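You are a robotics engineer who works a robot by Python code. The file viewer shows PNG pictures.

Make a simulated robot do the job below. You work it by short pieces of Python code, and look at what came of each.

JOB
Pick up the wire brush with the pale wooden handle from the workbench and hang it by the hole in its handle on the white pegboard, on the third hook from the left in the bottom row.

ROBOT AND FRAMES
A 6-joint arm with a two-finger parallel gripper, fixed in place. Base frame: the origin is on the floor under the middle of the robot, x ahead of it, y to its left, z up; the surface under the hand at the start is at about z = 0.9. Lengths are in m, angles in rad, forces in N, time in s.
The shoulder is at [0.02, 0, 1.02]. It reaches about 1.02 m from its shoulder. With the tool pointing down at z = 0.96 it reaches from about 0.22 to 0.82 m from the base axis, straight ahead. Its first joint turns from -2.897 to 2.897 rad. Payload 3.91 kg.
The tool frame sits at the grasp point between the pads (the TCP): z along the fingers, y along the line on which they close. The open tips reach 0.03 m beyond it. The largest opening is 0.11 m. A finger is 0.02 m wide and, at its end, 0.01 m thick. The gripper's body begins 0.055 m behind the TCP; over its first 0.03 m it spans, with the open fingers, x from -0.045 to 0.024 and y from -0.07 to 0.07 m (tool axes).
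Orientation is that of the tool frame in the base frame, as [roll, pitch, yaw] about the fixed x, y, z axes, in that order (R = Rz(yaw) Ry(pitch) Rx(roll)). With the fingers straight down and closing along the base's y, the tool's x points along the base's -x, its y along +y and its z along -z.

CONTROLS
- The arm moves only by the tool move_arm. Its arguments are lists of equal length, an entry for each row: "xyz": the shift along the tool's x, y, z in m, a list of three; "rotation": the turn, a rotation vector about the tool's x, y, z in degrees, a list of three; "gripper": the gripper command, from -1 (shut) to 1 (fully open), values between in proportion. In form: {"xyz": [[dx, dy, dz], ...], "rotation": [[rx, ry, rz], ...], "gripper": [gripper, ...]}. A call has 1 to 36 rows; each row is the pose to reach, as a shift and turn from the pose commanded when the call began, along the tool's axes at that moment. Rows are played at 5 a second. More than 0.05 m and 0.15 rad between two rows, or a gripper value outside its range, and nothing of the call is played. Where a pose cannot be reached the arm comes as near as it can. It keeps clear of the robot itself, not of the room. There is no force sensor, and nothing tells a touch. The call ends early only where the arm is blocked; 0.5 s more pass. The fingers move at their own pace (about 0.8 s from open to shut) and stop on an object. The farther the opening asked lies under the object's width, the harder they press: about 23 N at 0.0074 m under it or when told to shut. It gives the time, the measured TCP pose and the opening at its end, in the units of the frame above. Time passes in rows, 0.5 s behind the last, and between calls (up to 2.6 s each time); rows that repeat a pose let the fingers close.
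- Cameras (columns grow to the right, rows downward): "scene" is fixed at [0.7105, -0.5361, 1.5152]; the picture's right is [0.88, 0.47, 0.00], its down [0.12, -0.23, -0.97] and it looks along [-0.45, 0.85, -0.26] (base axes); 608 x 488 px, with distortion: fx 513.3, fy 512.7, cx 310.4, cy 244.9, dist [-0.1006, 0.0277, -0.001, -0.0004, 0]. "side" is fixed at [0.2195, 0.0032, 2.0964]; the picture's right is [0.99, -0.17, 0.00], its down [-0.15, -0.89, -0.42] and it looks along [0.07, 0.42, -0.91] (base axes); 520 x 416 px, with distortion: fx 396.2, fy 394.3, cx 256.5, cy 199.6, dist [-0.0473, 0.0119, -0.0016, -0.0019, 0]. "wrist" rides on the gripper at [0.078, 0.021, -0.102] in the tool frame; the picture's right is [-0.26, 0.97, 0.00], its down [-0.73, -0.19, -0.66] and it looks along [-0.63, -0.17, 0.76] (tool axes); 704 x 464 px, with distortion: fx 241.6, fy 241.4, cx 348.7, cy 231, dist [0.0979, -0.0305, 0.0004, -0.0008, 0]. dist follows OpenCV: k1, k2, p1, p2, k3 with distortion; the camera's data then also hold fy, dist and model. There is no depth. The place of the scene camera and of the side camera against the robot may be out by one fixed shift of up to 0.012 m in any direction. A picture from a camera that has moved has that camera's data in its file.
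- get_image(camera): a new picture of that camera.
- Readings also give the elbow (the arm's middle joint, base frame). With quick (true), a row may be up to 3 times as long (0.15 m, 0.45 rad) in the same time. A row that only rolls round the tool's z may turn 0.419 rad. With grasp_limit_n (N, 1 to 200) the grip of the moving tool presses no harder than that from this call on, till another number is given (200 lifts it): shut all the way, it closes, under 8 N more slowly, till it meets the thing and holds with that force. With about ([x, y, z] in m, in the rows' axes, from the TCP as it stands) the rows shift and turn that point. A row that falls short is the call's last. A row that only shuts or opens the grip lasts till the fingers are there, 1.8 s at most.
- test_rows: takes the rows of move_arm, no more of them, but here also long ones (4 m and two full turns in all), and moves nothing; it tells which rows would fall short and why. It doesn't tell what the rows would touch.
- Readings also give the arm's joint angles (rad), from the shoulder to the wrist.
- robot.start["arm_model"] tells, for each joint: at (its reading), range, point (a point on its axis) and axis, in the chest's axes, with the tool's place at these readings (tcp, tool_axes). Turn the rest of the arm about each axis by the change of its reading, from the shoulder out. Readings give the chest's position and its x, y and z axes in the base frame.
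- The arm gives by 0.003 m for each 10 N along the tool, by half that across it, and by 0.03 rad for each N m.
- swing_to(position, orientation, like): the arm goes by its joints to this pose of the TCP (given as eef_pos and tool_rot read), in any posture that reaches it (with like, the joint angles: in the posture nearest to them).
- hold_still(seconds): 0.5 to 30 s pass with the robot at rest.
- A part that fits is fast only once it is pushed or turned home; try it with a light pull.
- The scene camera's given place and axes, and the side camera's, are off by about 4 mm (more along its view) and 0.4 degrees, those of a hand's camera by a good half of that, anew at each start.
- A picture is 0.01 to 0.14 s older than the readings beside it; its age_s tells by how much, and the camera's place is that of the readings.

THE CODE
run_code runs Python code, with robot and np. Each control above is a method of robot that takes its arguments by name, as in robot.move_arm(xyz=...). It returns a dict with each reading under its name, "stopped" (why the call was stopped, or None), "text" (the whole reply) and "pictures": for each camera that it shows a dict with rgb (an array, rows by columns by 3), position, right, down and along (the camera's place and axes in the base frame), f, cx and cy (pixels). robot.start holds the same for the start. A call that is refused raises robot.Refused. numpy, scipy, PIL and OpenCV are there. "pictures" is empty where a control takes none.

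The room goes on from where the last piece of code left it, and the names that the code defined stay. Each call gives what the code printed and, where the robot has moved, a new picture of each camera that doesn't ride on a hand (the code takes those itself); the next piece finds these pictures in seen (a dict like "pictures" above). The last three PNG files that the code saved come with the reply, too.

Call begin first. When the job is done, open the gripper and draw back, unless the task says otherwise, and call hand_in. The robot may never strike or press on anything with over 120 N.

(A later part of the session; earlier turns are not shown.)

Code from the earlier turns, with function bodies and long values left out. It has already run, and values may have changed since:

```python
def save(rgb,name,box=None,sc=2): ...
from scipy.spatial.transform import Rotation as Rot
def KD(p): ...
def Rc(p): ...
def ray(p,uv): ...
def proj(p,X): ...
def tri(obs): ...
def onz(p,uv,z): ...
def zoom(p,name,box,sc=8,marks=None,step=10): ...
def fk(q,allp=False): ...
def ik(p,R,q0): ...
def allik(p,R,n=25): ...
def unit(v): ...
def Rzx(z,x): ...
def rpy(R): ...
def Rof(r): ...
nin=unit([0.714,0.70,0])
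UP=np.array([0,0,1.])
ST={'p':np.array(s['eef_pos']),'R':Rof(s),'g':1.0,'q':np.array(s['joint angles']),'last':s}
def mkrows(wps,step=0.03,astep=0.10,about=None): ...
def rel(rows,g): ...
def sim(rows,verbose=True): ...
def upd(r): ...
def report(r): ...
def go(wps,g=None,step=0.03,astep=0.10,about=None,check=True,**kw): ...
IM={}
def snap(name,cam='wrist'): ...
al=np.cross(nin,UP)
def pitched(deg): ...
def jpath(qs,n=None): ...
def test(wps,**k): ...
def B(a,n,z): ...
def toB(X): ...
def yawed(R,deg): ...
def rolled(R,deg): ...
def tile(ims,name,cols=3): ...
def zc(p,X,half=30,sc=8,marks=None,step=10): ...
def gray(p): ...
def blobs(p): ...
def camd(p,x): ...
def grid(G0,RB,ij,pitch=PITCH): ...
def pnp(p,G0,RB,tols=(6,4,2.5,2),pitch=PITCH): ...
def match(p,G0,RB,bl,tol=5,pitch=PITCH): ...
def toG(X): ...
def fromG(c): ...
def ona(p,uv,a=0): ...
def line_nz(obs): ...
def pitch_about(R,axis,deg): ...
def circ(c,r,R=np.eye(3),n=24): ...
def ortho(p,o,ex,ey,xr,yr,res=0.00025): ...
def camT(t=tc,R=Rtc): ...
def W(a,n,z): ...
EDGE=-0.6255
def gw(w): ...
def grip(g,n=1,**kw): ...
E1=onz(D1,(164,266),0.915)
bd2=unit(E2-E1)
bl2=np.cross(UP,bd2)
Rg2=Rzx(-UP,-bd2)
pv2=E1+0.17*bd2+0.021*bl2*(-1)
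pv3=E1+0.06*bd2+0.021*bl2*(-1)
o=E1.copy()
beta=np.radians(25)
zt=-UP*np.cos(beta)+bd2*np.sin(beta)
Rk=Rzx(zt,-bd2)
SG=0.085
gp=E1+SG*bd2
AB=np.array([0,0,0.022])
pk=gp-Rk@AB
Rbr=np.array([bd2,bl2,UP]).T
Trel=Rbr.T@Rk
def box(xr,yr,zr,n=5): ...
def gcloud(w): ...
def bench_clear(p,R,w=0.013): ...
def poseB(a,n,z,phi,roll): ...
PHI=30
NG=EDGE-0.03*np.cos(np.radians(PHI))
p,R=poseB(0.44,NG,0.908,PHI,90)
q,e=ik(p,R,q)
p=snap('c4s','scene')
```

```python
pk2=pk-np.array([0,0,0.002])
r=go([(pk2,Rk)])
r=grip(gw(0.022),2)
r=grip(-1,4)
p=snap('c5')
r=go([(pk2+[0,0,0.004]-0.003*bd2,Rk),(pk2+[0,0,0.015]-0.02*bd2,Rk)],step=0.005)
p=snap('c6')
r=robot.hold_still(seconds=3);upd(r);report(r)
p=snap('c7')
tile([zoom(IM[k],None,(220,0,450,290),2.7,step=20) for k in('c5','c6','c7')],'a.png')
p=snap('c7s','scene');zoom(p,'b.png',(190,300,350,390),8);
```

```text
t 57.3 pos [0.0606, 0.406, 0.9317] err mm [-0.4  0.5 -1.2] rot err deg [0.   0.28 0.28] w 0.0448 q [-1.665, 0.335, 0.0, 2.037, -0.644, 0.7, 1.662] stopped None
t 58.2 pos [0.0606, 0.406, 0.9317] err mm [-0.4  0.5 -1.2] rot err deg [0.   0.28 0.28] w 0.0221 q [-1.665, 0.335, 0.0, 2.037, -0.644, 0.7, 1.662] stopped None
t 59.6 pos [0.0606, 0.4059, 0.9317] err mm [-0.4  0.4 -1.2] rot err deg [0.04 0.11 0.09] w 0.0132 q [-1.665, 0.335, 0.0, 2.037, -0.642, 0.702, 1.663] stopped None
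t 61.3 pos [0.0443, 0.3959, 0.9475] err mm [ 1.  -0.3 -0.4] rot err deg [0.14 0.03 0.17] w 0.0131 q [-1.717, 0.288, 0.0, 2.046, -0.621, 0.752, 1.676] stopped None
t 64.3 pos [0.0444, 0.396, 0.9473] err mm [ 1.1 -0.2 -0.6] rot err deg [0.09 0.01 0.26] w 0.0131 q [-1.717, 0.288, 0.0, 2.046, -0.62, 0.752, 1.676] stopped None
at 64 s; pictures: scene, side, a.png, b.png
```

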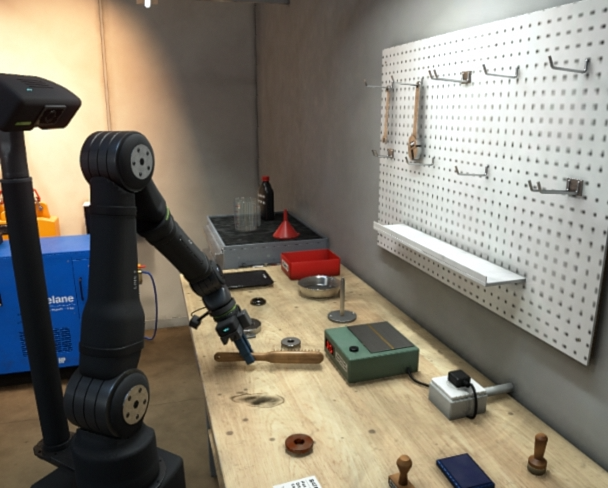

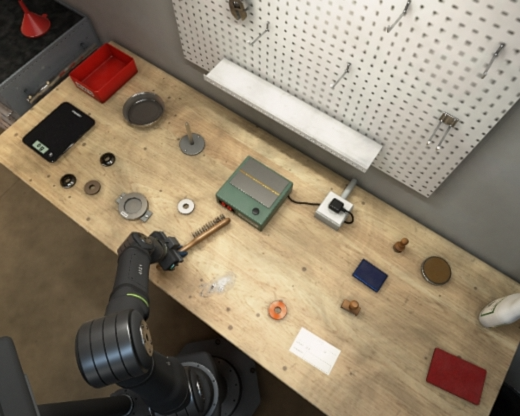

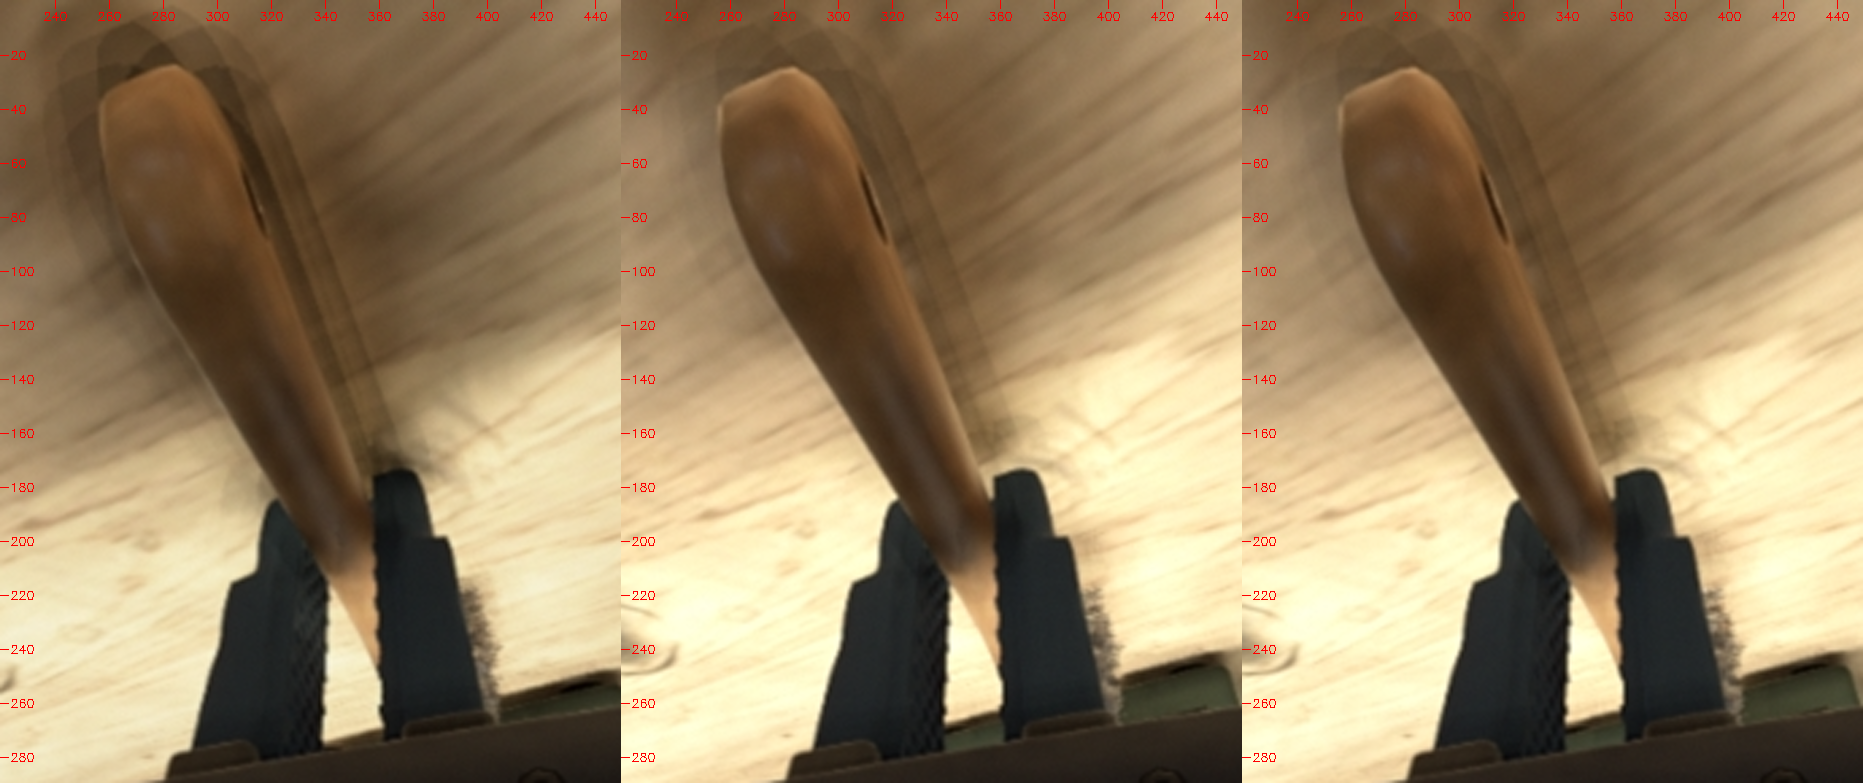

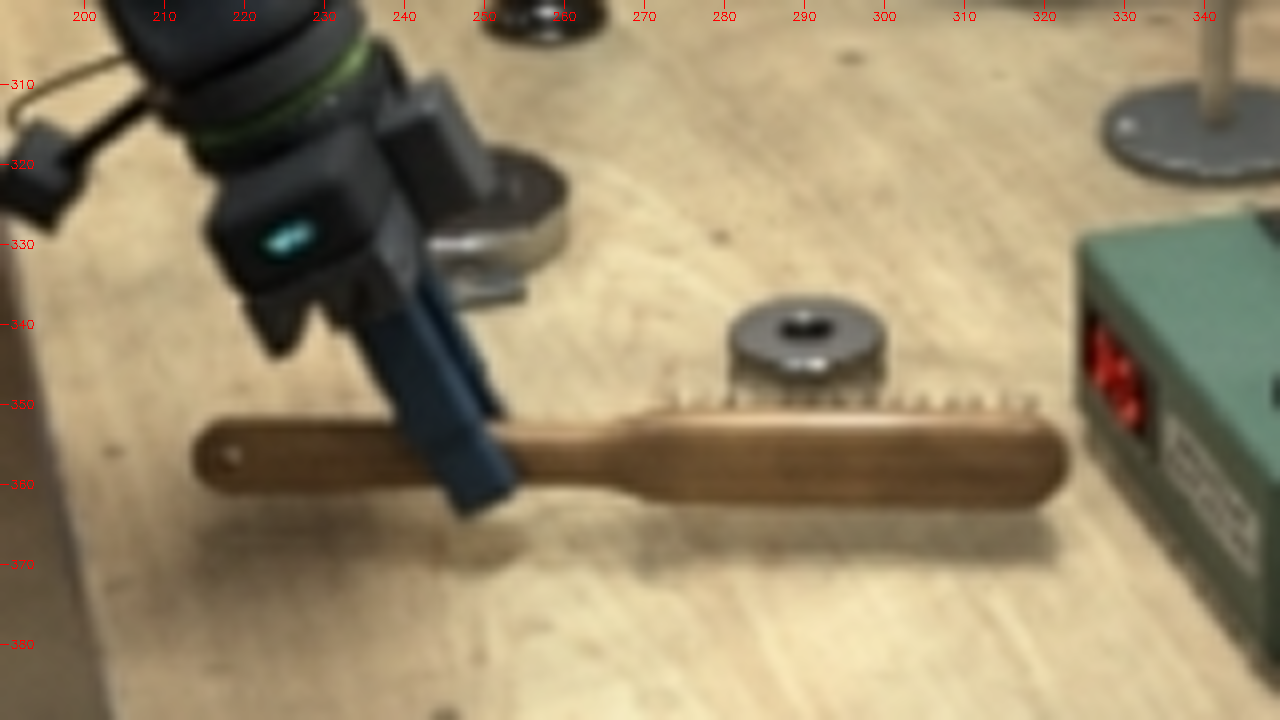

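```python
print(toG(ST['p']+ST['R']@AB))
path=[(-0.13,-0.52,0.945,22),(-0.03,-0.52,0.947,35),(0.08,-0.53,0.947,42),(0.18,-0.56,0.947,42),(0.30,-0.59,0.947,36),(0.44,-0.60,0.945,30)]
wps=[poseB(a,n,z,ph,0) for a,n,z,ph in path]
t=test(wps)
bcl=np.r_[box((-SG,0.18),(-.007,.007),(-.015,.015),8),box((0.055,0.175),(.007,.03),(-.012,.012),6)]
def bpts(p,R): return (p+R@AB)+bcl@(R@Trel.T).T
rows=mkrows(wps)
st=np.array([0.3365,-0.337])
print('stamp',min(np.linalg.norm(toG(bpts(p,R))[:,:2]-st,axis=1).min() for p,R in rows),'max n',max(toG(bpts(p,R))[:,1].max() for p,R in rows))
if 'every' in t:
    for wp in wps[:3]:
        r=go([wp],step=0.012,astep=0.05)
        if not 0.011<r['grip_width']<0.015: break
    p=snap('c8');save(p['rgb'],'a.png',sc=1.5)
```

```text
[-0.1755 -0.5091 -0.4431]
sim: n 24 max dq 0.27 err 0.0000 q [ 0.39  0.19  0.    2.1   0.51  0.55 -1.04]
would fall short: row 16, 17, 18, 19, 20, 21, 22, 23, 24 (row 16: the arm would meet the robot's body; short by 0.021 m and 0.017 rad; another posture of the arm reaches the last pose)
stamp 0.08347380569208883 max n -0.3394583321783092
at 64 s; pictures: scene, side
```

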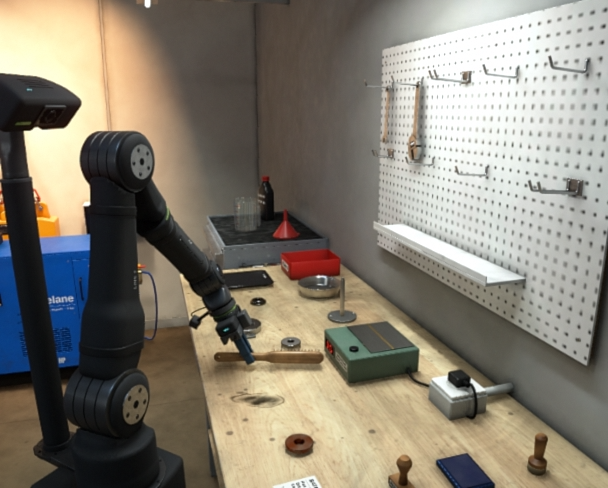

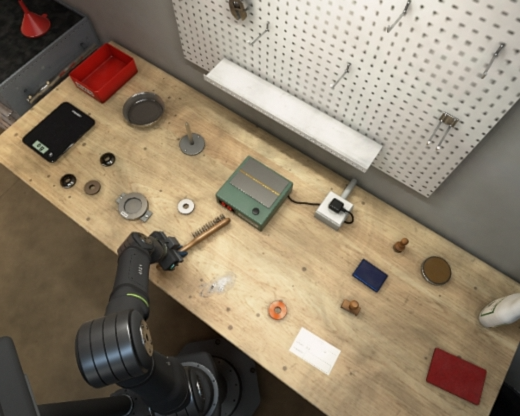

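```python
path=[(-0.13,-0.515,0.945,28),(-0.03,-0.50,0.947,55),(0.08,-0.49,0.947,72),(0.20,-0.50,0.947,76),(0.32,-0.53,0.947,66),(0.44,-0.59,0.945,40)]
wps=[poseB(a,n,z,ph,0) for a,n,z,ph in path]
t=test(wps)
rows=mkrows(wps)
print('stamp',min(np.linalg.norm(toG(bpts(p,R))[:,:2]-st,axis=1).min() for p,R in rows),'max n',max(toG(bpts(p,R))[:,1].max() for p,R in rows))
if 'every' in t:
    for wp in wps[:3]:
        r=go([wp],step=0.012,astep=0.05)
        if not 0.011<r['grip_width']<0.015: break
    p=snap('c8');save(p['rgb'],'a.png',sc=1.5)
```

```text
sim: n 26 max dq 0.38 err 0.0000 q [ 0.32  0.18  0.    2.11  0.37  0.47 -0.7 ]
every row is in reach
stamp 0.08644369667770659 max n -0.3387060191040074
t 65.5 pos [0.0696, 0.3615, 0.9632] err mm [-0.6  0.2 -1.7] rot err deg [-0.17 -0.27  0.05] w 0.0131 q [-1.67, 0.211, 0.0, 2.082, -0.588, 0.855, 1.775] stopped None
t 68.0 pos [0.1516, 0.3045, 0.9661] err mm [ 0.9 -0.2 -0.8] rot err deg [-0.1  -0.08  0.12] w 0.0131 q [-1.428, 0.173, 0.0, 2.119, -0.55, 0.946, 1.958] stopped None
t 70.4 pos [0.2353, 0.2347, 0.9656] err mm [-0.5 -1.1 -1.3] rot err deg [-0.04 -0.02  0.19] w 0.0131 q [-1.103, 0.143, 0.0, 2.155, -0.555, 0.929, 1.939] stopped None
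at 70 s; pictures: scene, side, a.png
```

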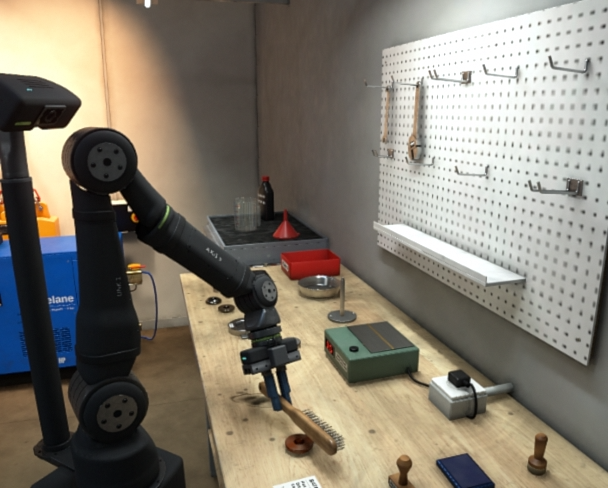

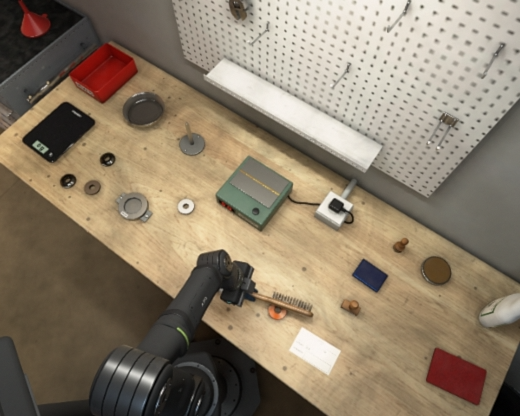

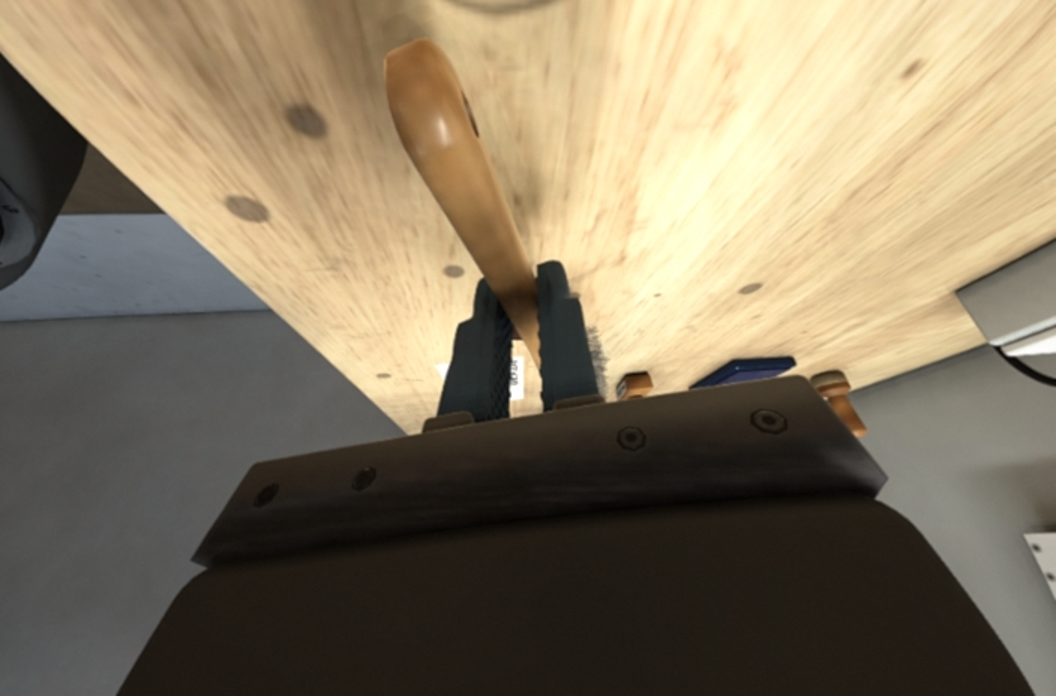

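```python
ok=True
for wp in wps[3:]:
    r=go([wp],step=0.012,astep=0.05)
    if not 0.011<r['grip_width']<0.015: ok=False;break
p=snap('c9');save(p['rgb'],'a.png',sc=1.5)
PHI=32;NG=EDGE-0.03*np.cos(np.radians(PHI));AF=0.45
wr=[poseB(AF,-0.60+(NG+0.60)*min(1,k/5),0.945,40+(PHI-40)*min(1,k/5),k*10) for k in range(1,10)]
print([round(bench_clear(*w_),3) for w_ in wr])
t=test(wr+[poseB(AF,NG,0.908,PHI,90)])
```

```text
t 73.2 pos [0.3117, 0.1427, 0.966] err mm [-1.3 -1.  -0.9] rot err deg [ 0.03 -0.2   0.08] w 0.0131 q [-0.716, 0.093, 0.0, 2.206, -0.602, 0.796, 1.682] stopped None
t 75.8 pos [0.3755, 0.0348, 0.9668] err mm [ 0.7 -0.7 -0.1] rot err deg [-0.01 -0.1  -0.34] w 0.0131 q [-0.241, 0.08, 0.0, 2.218, -0.503, 0.536, 1.016] stopped None
t 78.6 pos [0.4155, -0.0974, 0.9645] err mm [ 0.1 -1.1 -0.4] rot err deg [ 0.08  0.03 -0.23] w 0.0131 q [0.323, 0.183, 0.0, 2.114, 0.374, 0.466, -0.7] stopped None
[np.float64(0.03), np.float64(0.028), np.float64(0.03), np.float64(0.033), np.float64(0.035), np.float64(0.033), np.float64(0.032), np.float64(0.031), np.float64(0.031)]
sim: n 20 max dq 0.20 err 0.0000 q [ 0.86  0.98  0.    1.69  0.99  1.84 -1.18]
every row is in reach
at 79 s; pictures: scene, side, a.png
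```

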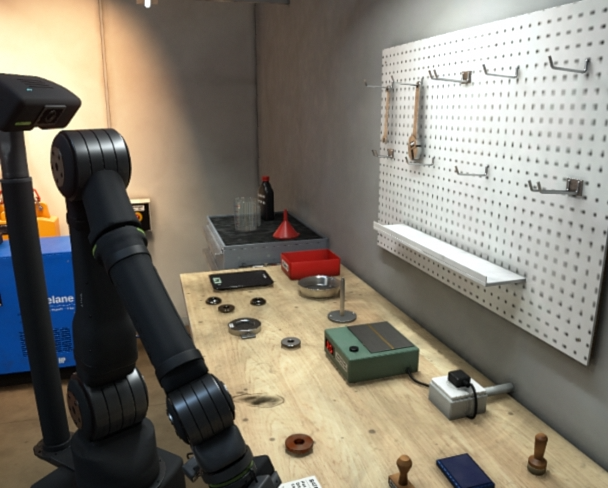

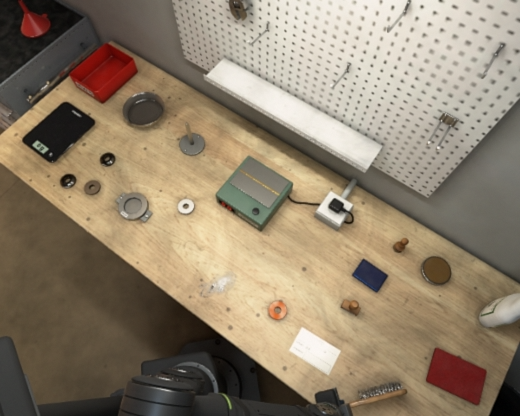

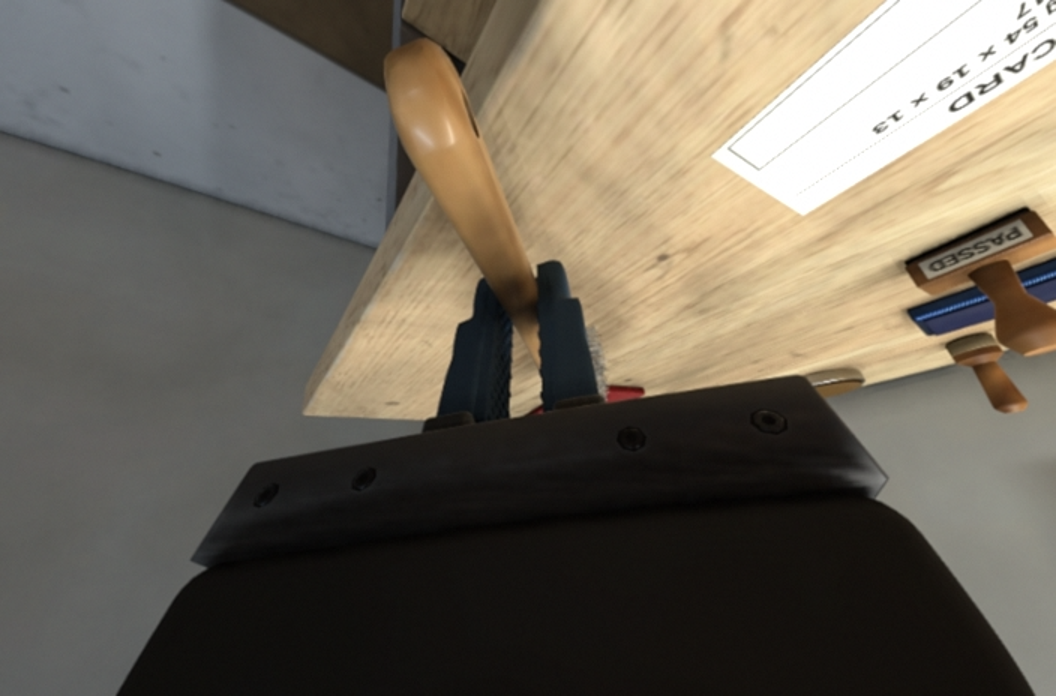

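```python
for k,v in (('g3',(222.5,77.5)),('g3',(100,117.5)),('g3',(400,10)),('c9',(358,2)),('c9',(210,260))):
    print('edge',toG(onz(IM[k],v,0.901)))
r=go(wr[:5],step=0.012,astep=0.06,about=AB)
if 0.011<r['grip_width']<0.015:
    r=go(wr[5:],step=0.012,astep=0.06,about=AB)
p=snap('c10');save(p['rgb'],'a.png',sc=2)
```

```text
edge [ 0.5612 -0.6228 -0.4701]
edge [ 0.6636 -0.6213 -0.4701]
edge [ 0.4387 -0.6254 -0.4701]
edge [ 0.3785 -0.6264 -0.4701]
edge [ 0.6985 -0.6241 -0.4701]
t 82.1 pos [0.3833, -0.1613, 0.9563] err mm [ 1.   1.  -1.5] rot err deg [ 0.02 -0.28  0.1 ] w 0.0131 q [0.803, 0.56, 0.0, 1.843, 0.829, 1.389, -1.26] stopped None
t 84.8 pos [0.3848, -0.168, 0.9445] err mm [ 1.5 -1.1 -0.5] rot err deg [ 0.02 -0.12  0.21] w 0.0131 q [0.855, 0.902, 0.0, 1.709, 1.002, 1.878, -1.133] stopped None
at 85 s; pictures: scene, side, a.png
```

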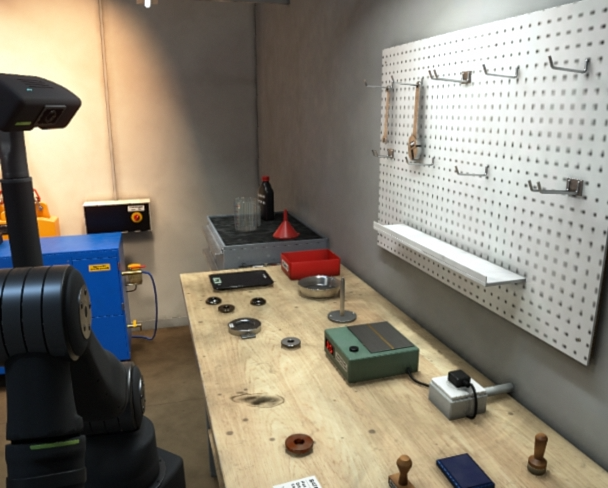

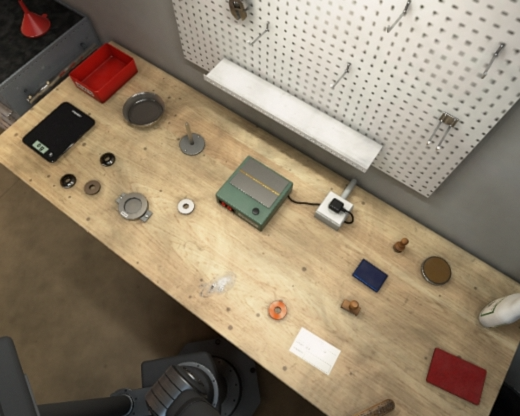

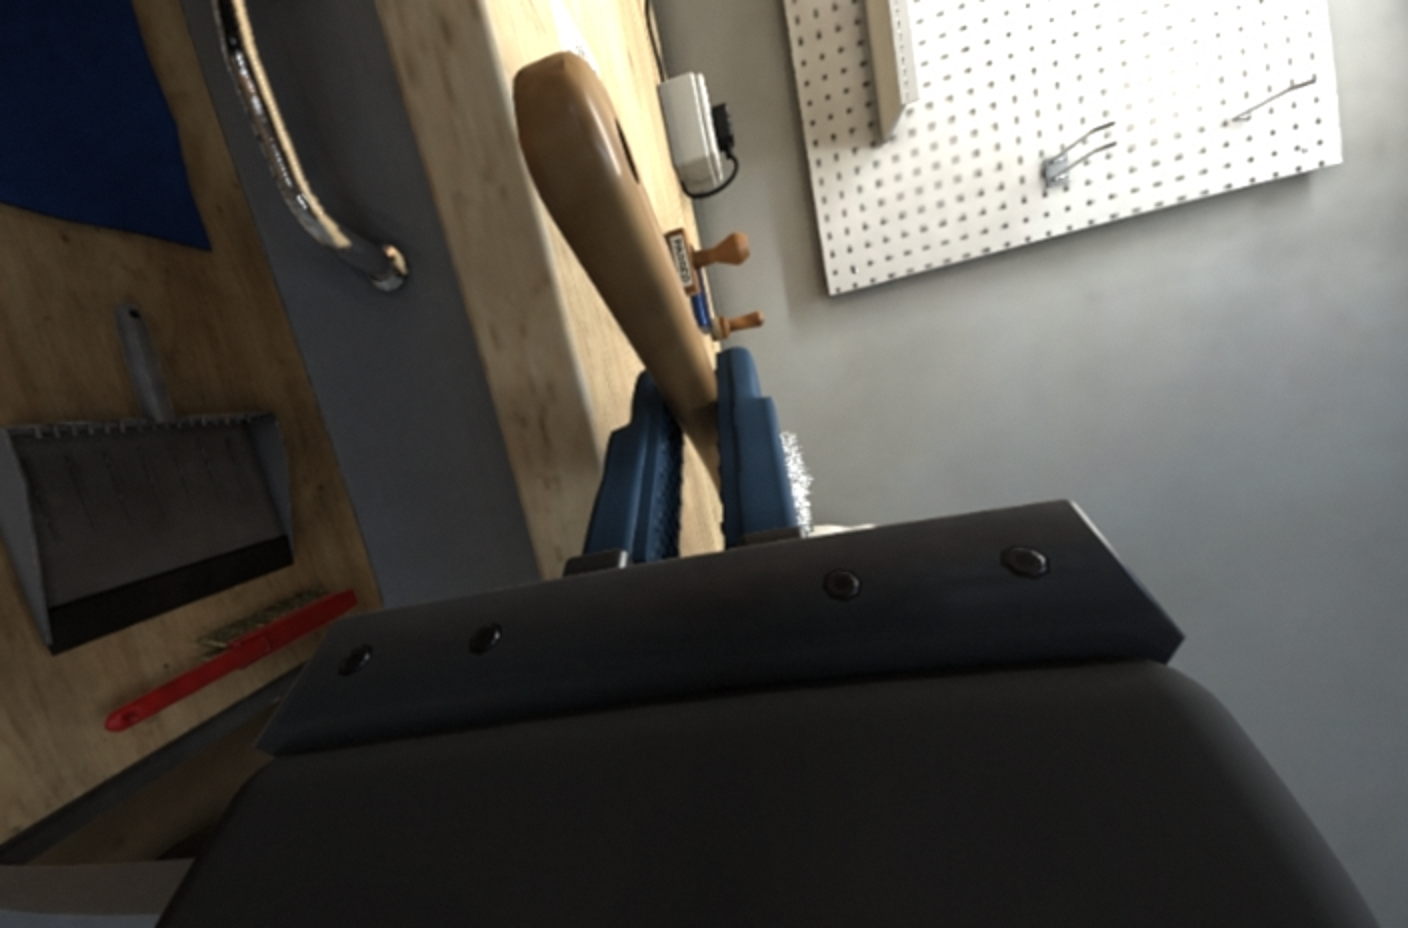

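```python
NG2=NG+0.004
print(bench_clear(*poseB(AF,NG2,0.91,PHI,90),0.03))
r=go([poseB(AF,NG2,0.918,PHI,90)],step=0.008)
p=snap('c11')
r=go([poseB(AF,NG2,0.9095,PHI,90)],step=0.002)
p=snap('c12')
tile([zoom(IM[k],None,(200,0,450,290),3.5,step=20) for k in('c11','c12')],'a.png',2)
```

```text
0.009285687990979063
t 86.0 pos [0.386, -0.163, 0.9171] err mm [-0.2  1.1 -0.9] rot err deg [-0.12 -0.21  0.21] w 0.0131 q [0.846, 0.962, 0.0, 1.698, 0.998, 1.847, -1.175] stopped None
t 87.4 pos [0.3864, -0.1627, 0.9099] err mm [0.2 1.4 0.4] rot err deg [ 0.16 -0.56  0.1 ] w 0.0131 q [0.846, 0.979, 0.0, 1.693, 0.997, 1.843, -1.189] stopped None
at 87 s; pictures: scene, side, a.png
```

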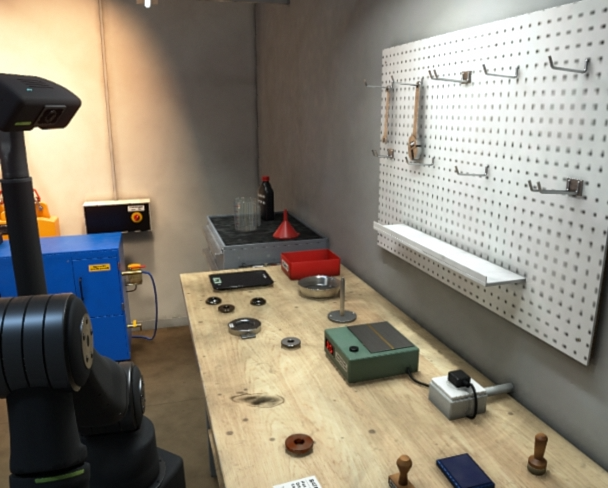

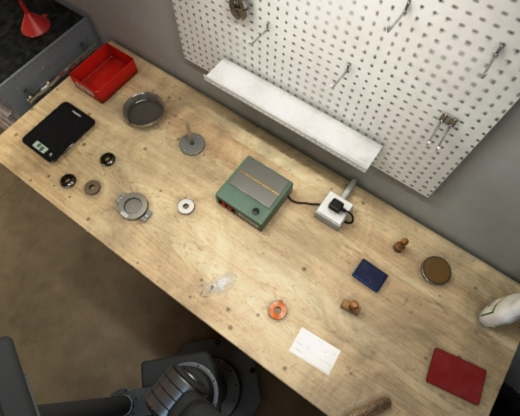

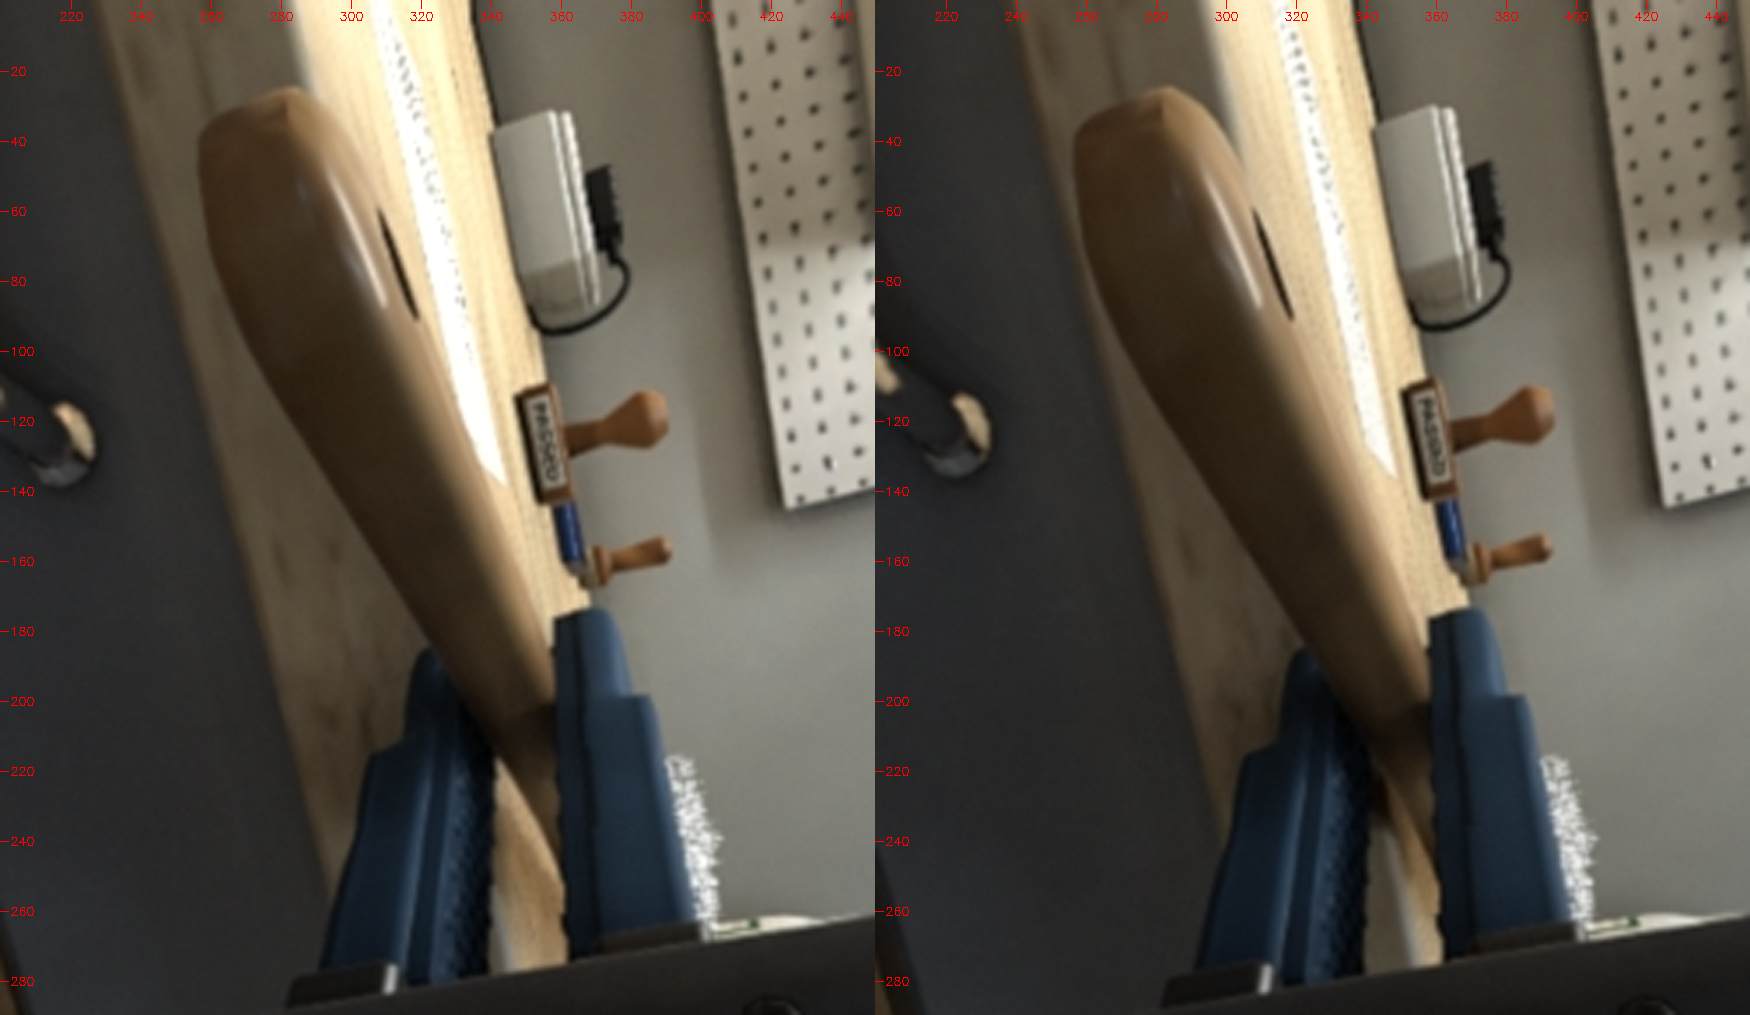

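```python
r=grip(gw(0.018),2)
p=snap('c13')
r=grip(gw(0.032),3)
p=snap('c14')
tile([zoom(IM[k],None,(200,0,450,290),3.5,step=20) for k in('c13','c14')],'a.png',2)
```

```text
t 88.4 pos [0.3864, -0.1627, 0.9099] err mm [0.2 1.4 0.4] rot err deg [-0.09 -0.1  -0.01] w 0.0185 q [0.846, 0.977, 0.0, 1.693, 0.995, 1.84, -1.182] stopped None
t 89.6 pos [0.3864, -0.1627, 0.9099] err mm [0.2 1.4 0.4] rot err deg [-0.09 -0.1  -0.01] w 0.0326 q [0.846, 0.977, 0.0, 1.693, 0.995, 1.84, -1.182] stopped None
at 90 s; pictures: scene, side, a.png
```

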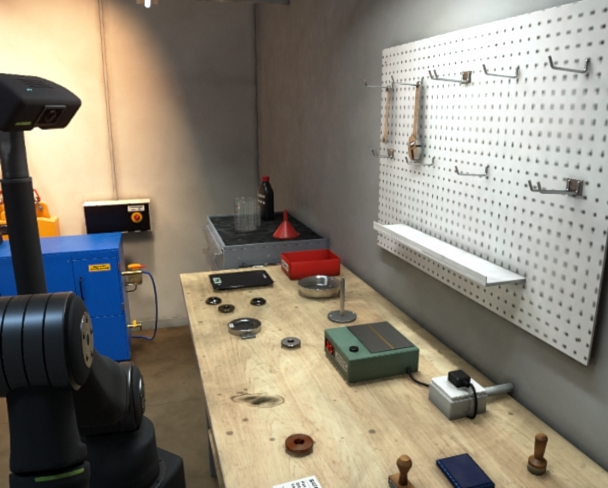

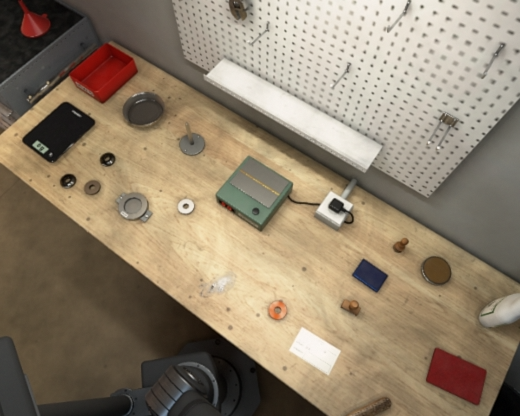

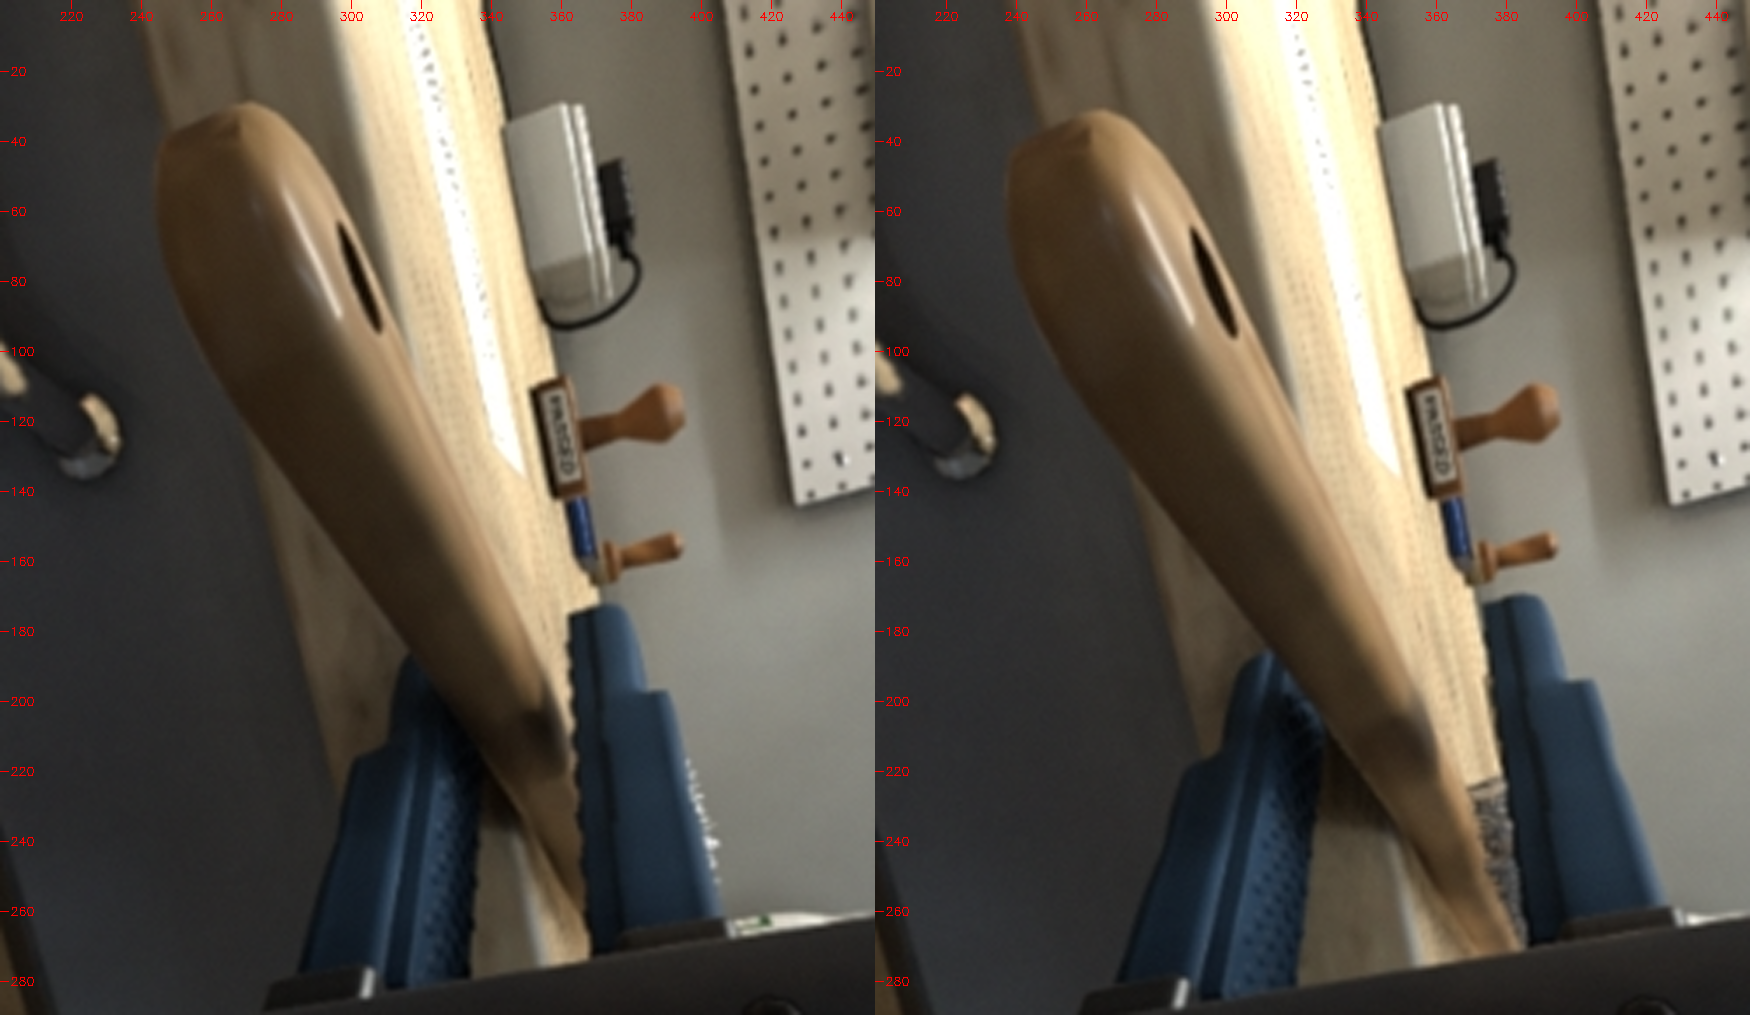

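```python
r=grip(gw(0.046),3)
p=snap('c15')
tile([zoom(IM[k],None,(200,0,450,290),3.5,step=20) for k in('c14','c15')],'a.png',2)
```

```text
t 90.8 pos [0.3864, -0.1627, 0.9099] err mm [0.2 1.4 0.4] rot err deg [-0.09 -0.1  -0.01] w 0.0465 q [0.846, 0.977, 0.0, 1.693, 0.995, 1.84, -1.182] stopped None
at 91 s; pictures: scene, side, a.png
```

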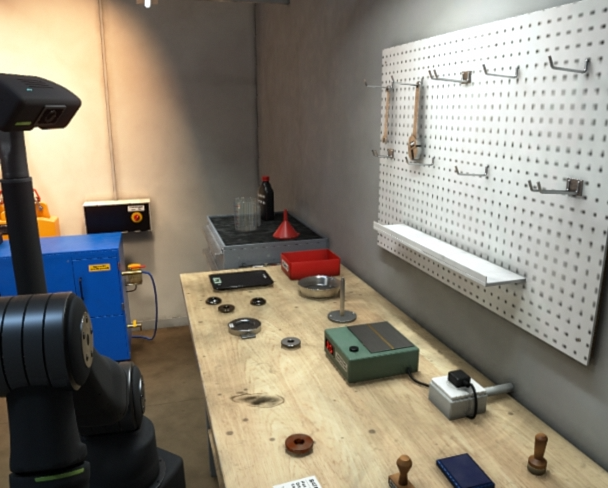

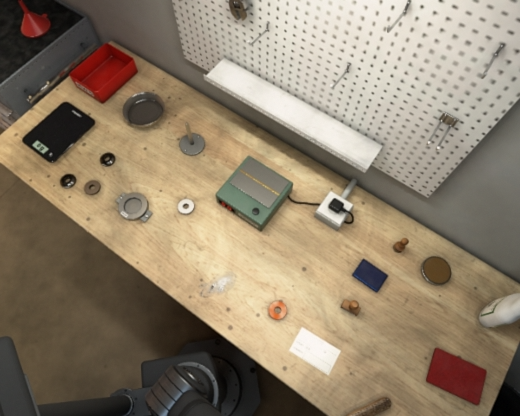

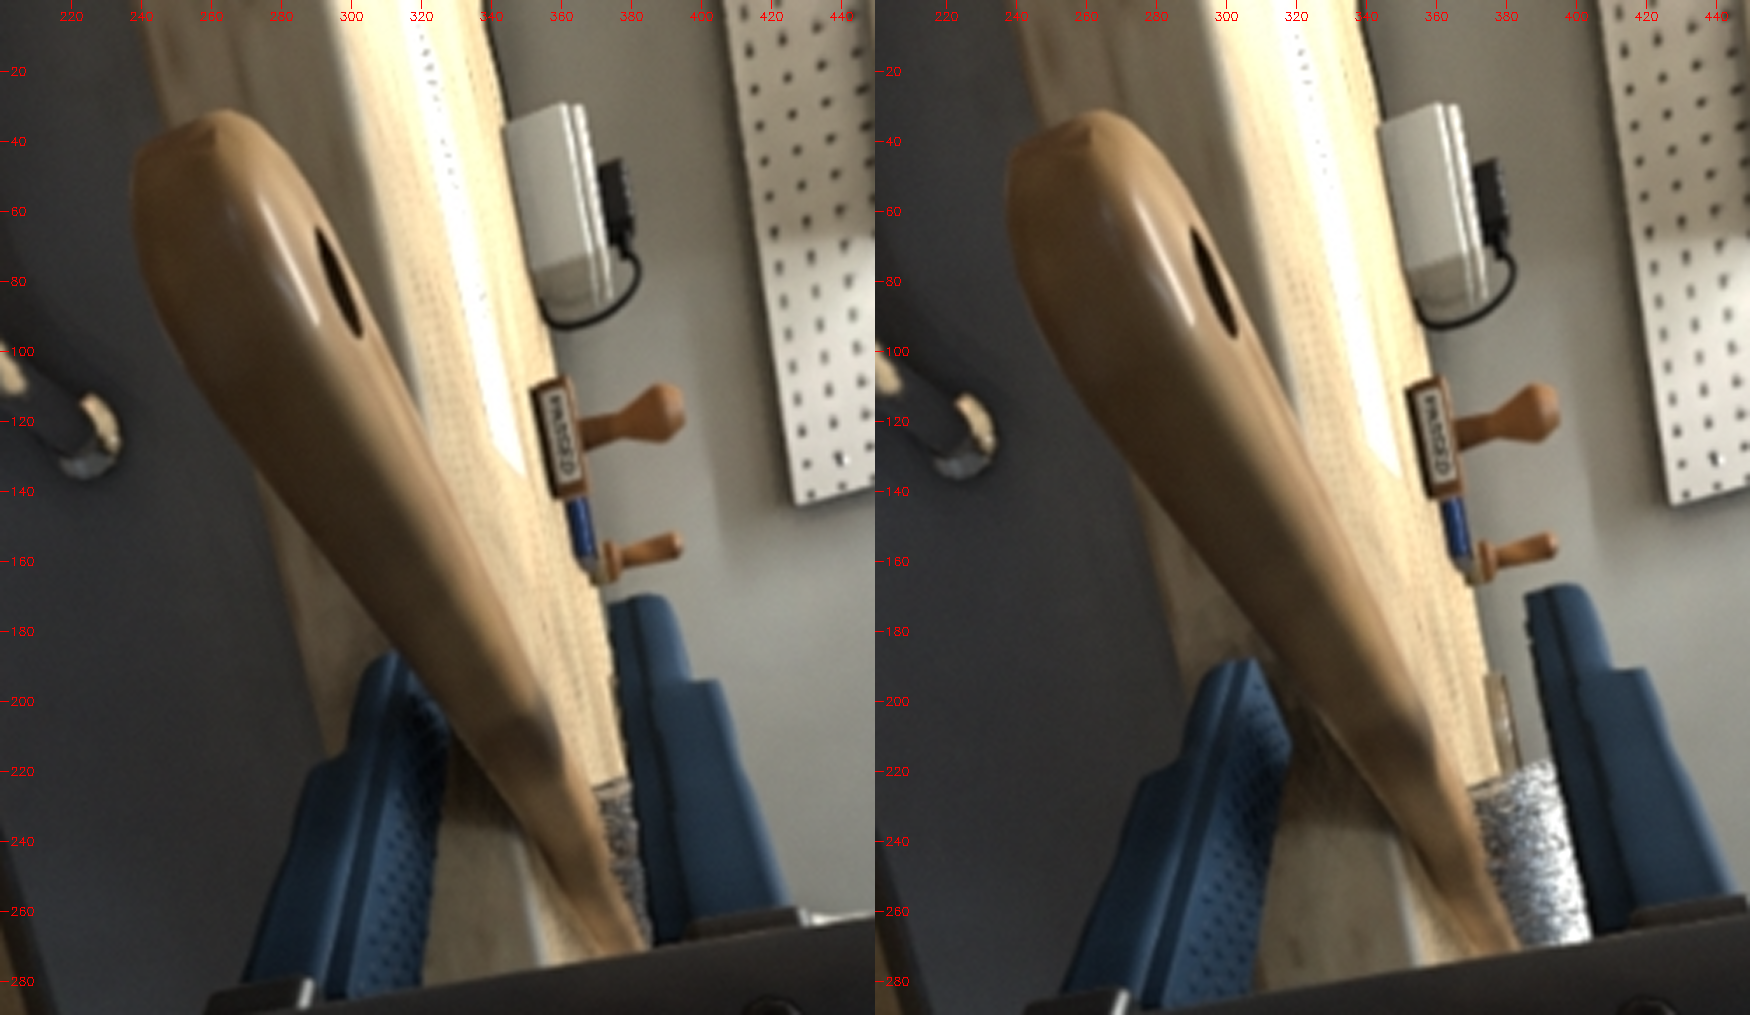

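```python
p0,R0=ST['p'].copy(),ST['R'].copy()
u3=yawed(np.array([nin,-al,UP]).T,-PHI)[:,0];l3=np.cross(UP,u3)
g3=W(AF,NG2,0.905)      # old grip point, 0.072 from the hole
hole3=g3-0.072*u3
back=p0-0.05*R0[:,2]
_,Rm=poseB(AF,NG2,0.9,PHI,70)
_,Rm2=poseB(AF,NG2,0.9,PHI,35)
R3=Rzx(-UP,-u3)
wp=[(back,R0),(back+[0,0,0.07],Rm),(back+[0,0,0.11]+0.02*R0[:,2],Rm2),(hole3+0.06*u3+[0,0,0.10],R3)]
rows=mkrows(wp)
Rb3=np.array([u3,l3,UP]).T
bc3=g3+np.r_[box((-SG,0.18),(-.015,.015),(-.007,.007),12),box((0.055,0.175),(-.012,.012),(.007,.03),6)]@Rb3.T
from scipy.spatial import cKDTree
T3=cKDTree(bc3)
print([round(T3.query(gcloud(0.046)@R.T+p)[0].min(),3) for p,R in rows]);print([round(bench_clear(p,R,0.046),3) for p,R in rows])
t=test(wp)
if 'every' in t:
    r=go(wp[:1],step=0.012)
    r=go(wp[1:],step=0.02,astep=0.08)
    p=snap('d1');save(p['rgb'],'a.png',sc=2)
```

```text
[np.float64(0.012), np.float64(0.024), np.float64(0.023), np.float64(0.026), np.float64(0.032), np.float64(0.042), np.float64(0.046), np.float64(0.05), np.float64(0.054), np.float64(0.059), np.float64(0.064), np.float64(0.069), np.float64(0.075), np.float64(0.073), np.float64(0.071), np.float64(0.069), np.float64(0.067), np.float64(0.066), np.float64(0.065), np.float64(0.064), np.float64(0.064)]
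[np.float64(0.03), np.float64(0.051), np.float64(0.052), np.float64(0.055), np.float64(0.061), np.float64(0.07), np.float64(0.073), np.float64(0.076), np.float64(0.079), np.float64(0.083), np.float64(0.087), np.float64(0.092), np.float64(0.097), np.float64(0.095), np.float64(0.093), np.float64(0.091), np.float64(0.089), np.float64(0.087), np.float64(0.084), np.float64(0.079), np.float64(0.074)]
sim: n 21 max dq 0.11 err 0.0000 q [ 0.38  0.21  0.    1.89  0.    1.04 -0.6 ]
every row is in reach
t 92.3 pos [0.3743, -0.2133, 0.9091] err mm [-1.  -0.4 -0.4] rot err deg [-0.09 -0.1  -0.01] w 0.0465 q [0.927, 1.009, 0.0, 1.599, 0.934, 1.906, -1.15] stopped None
t 97.3 pos [0.3791, -0.1459, 1.0036] err mm [-0.2 -0.7 -1.4] rot err deg [ 0.19 -0.19  0.15] w 0.0465 q [0.389, 0.208, 0.0, 1.894, 0.005, 1.038, -0.609] stopped None
at 97 s; pictures: scene, side, a.png
```

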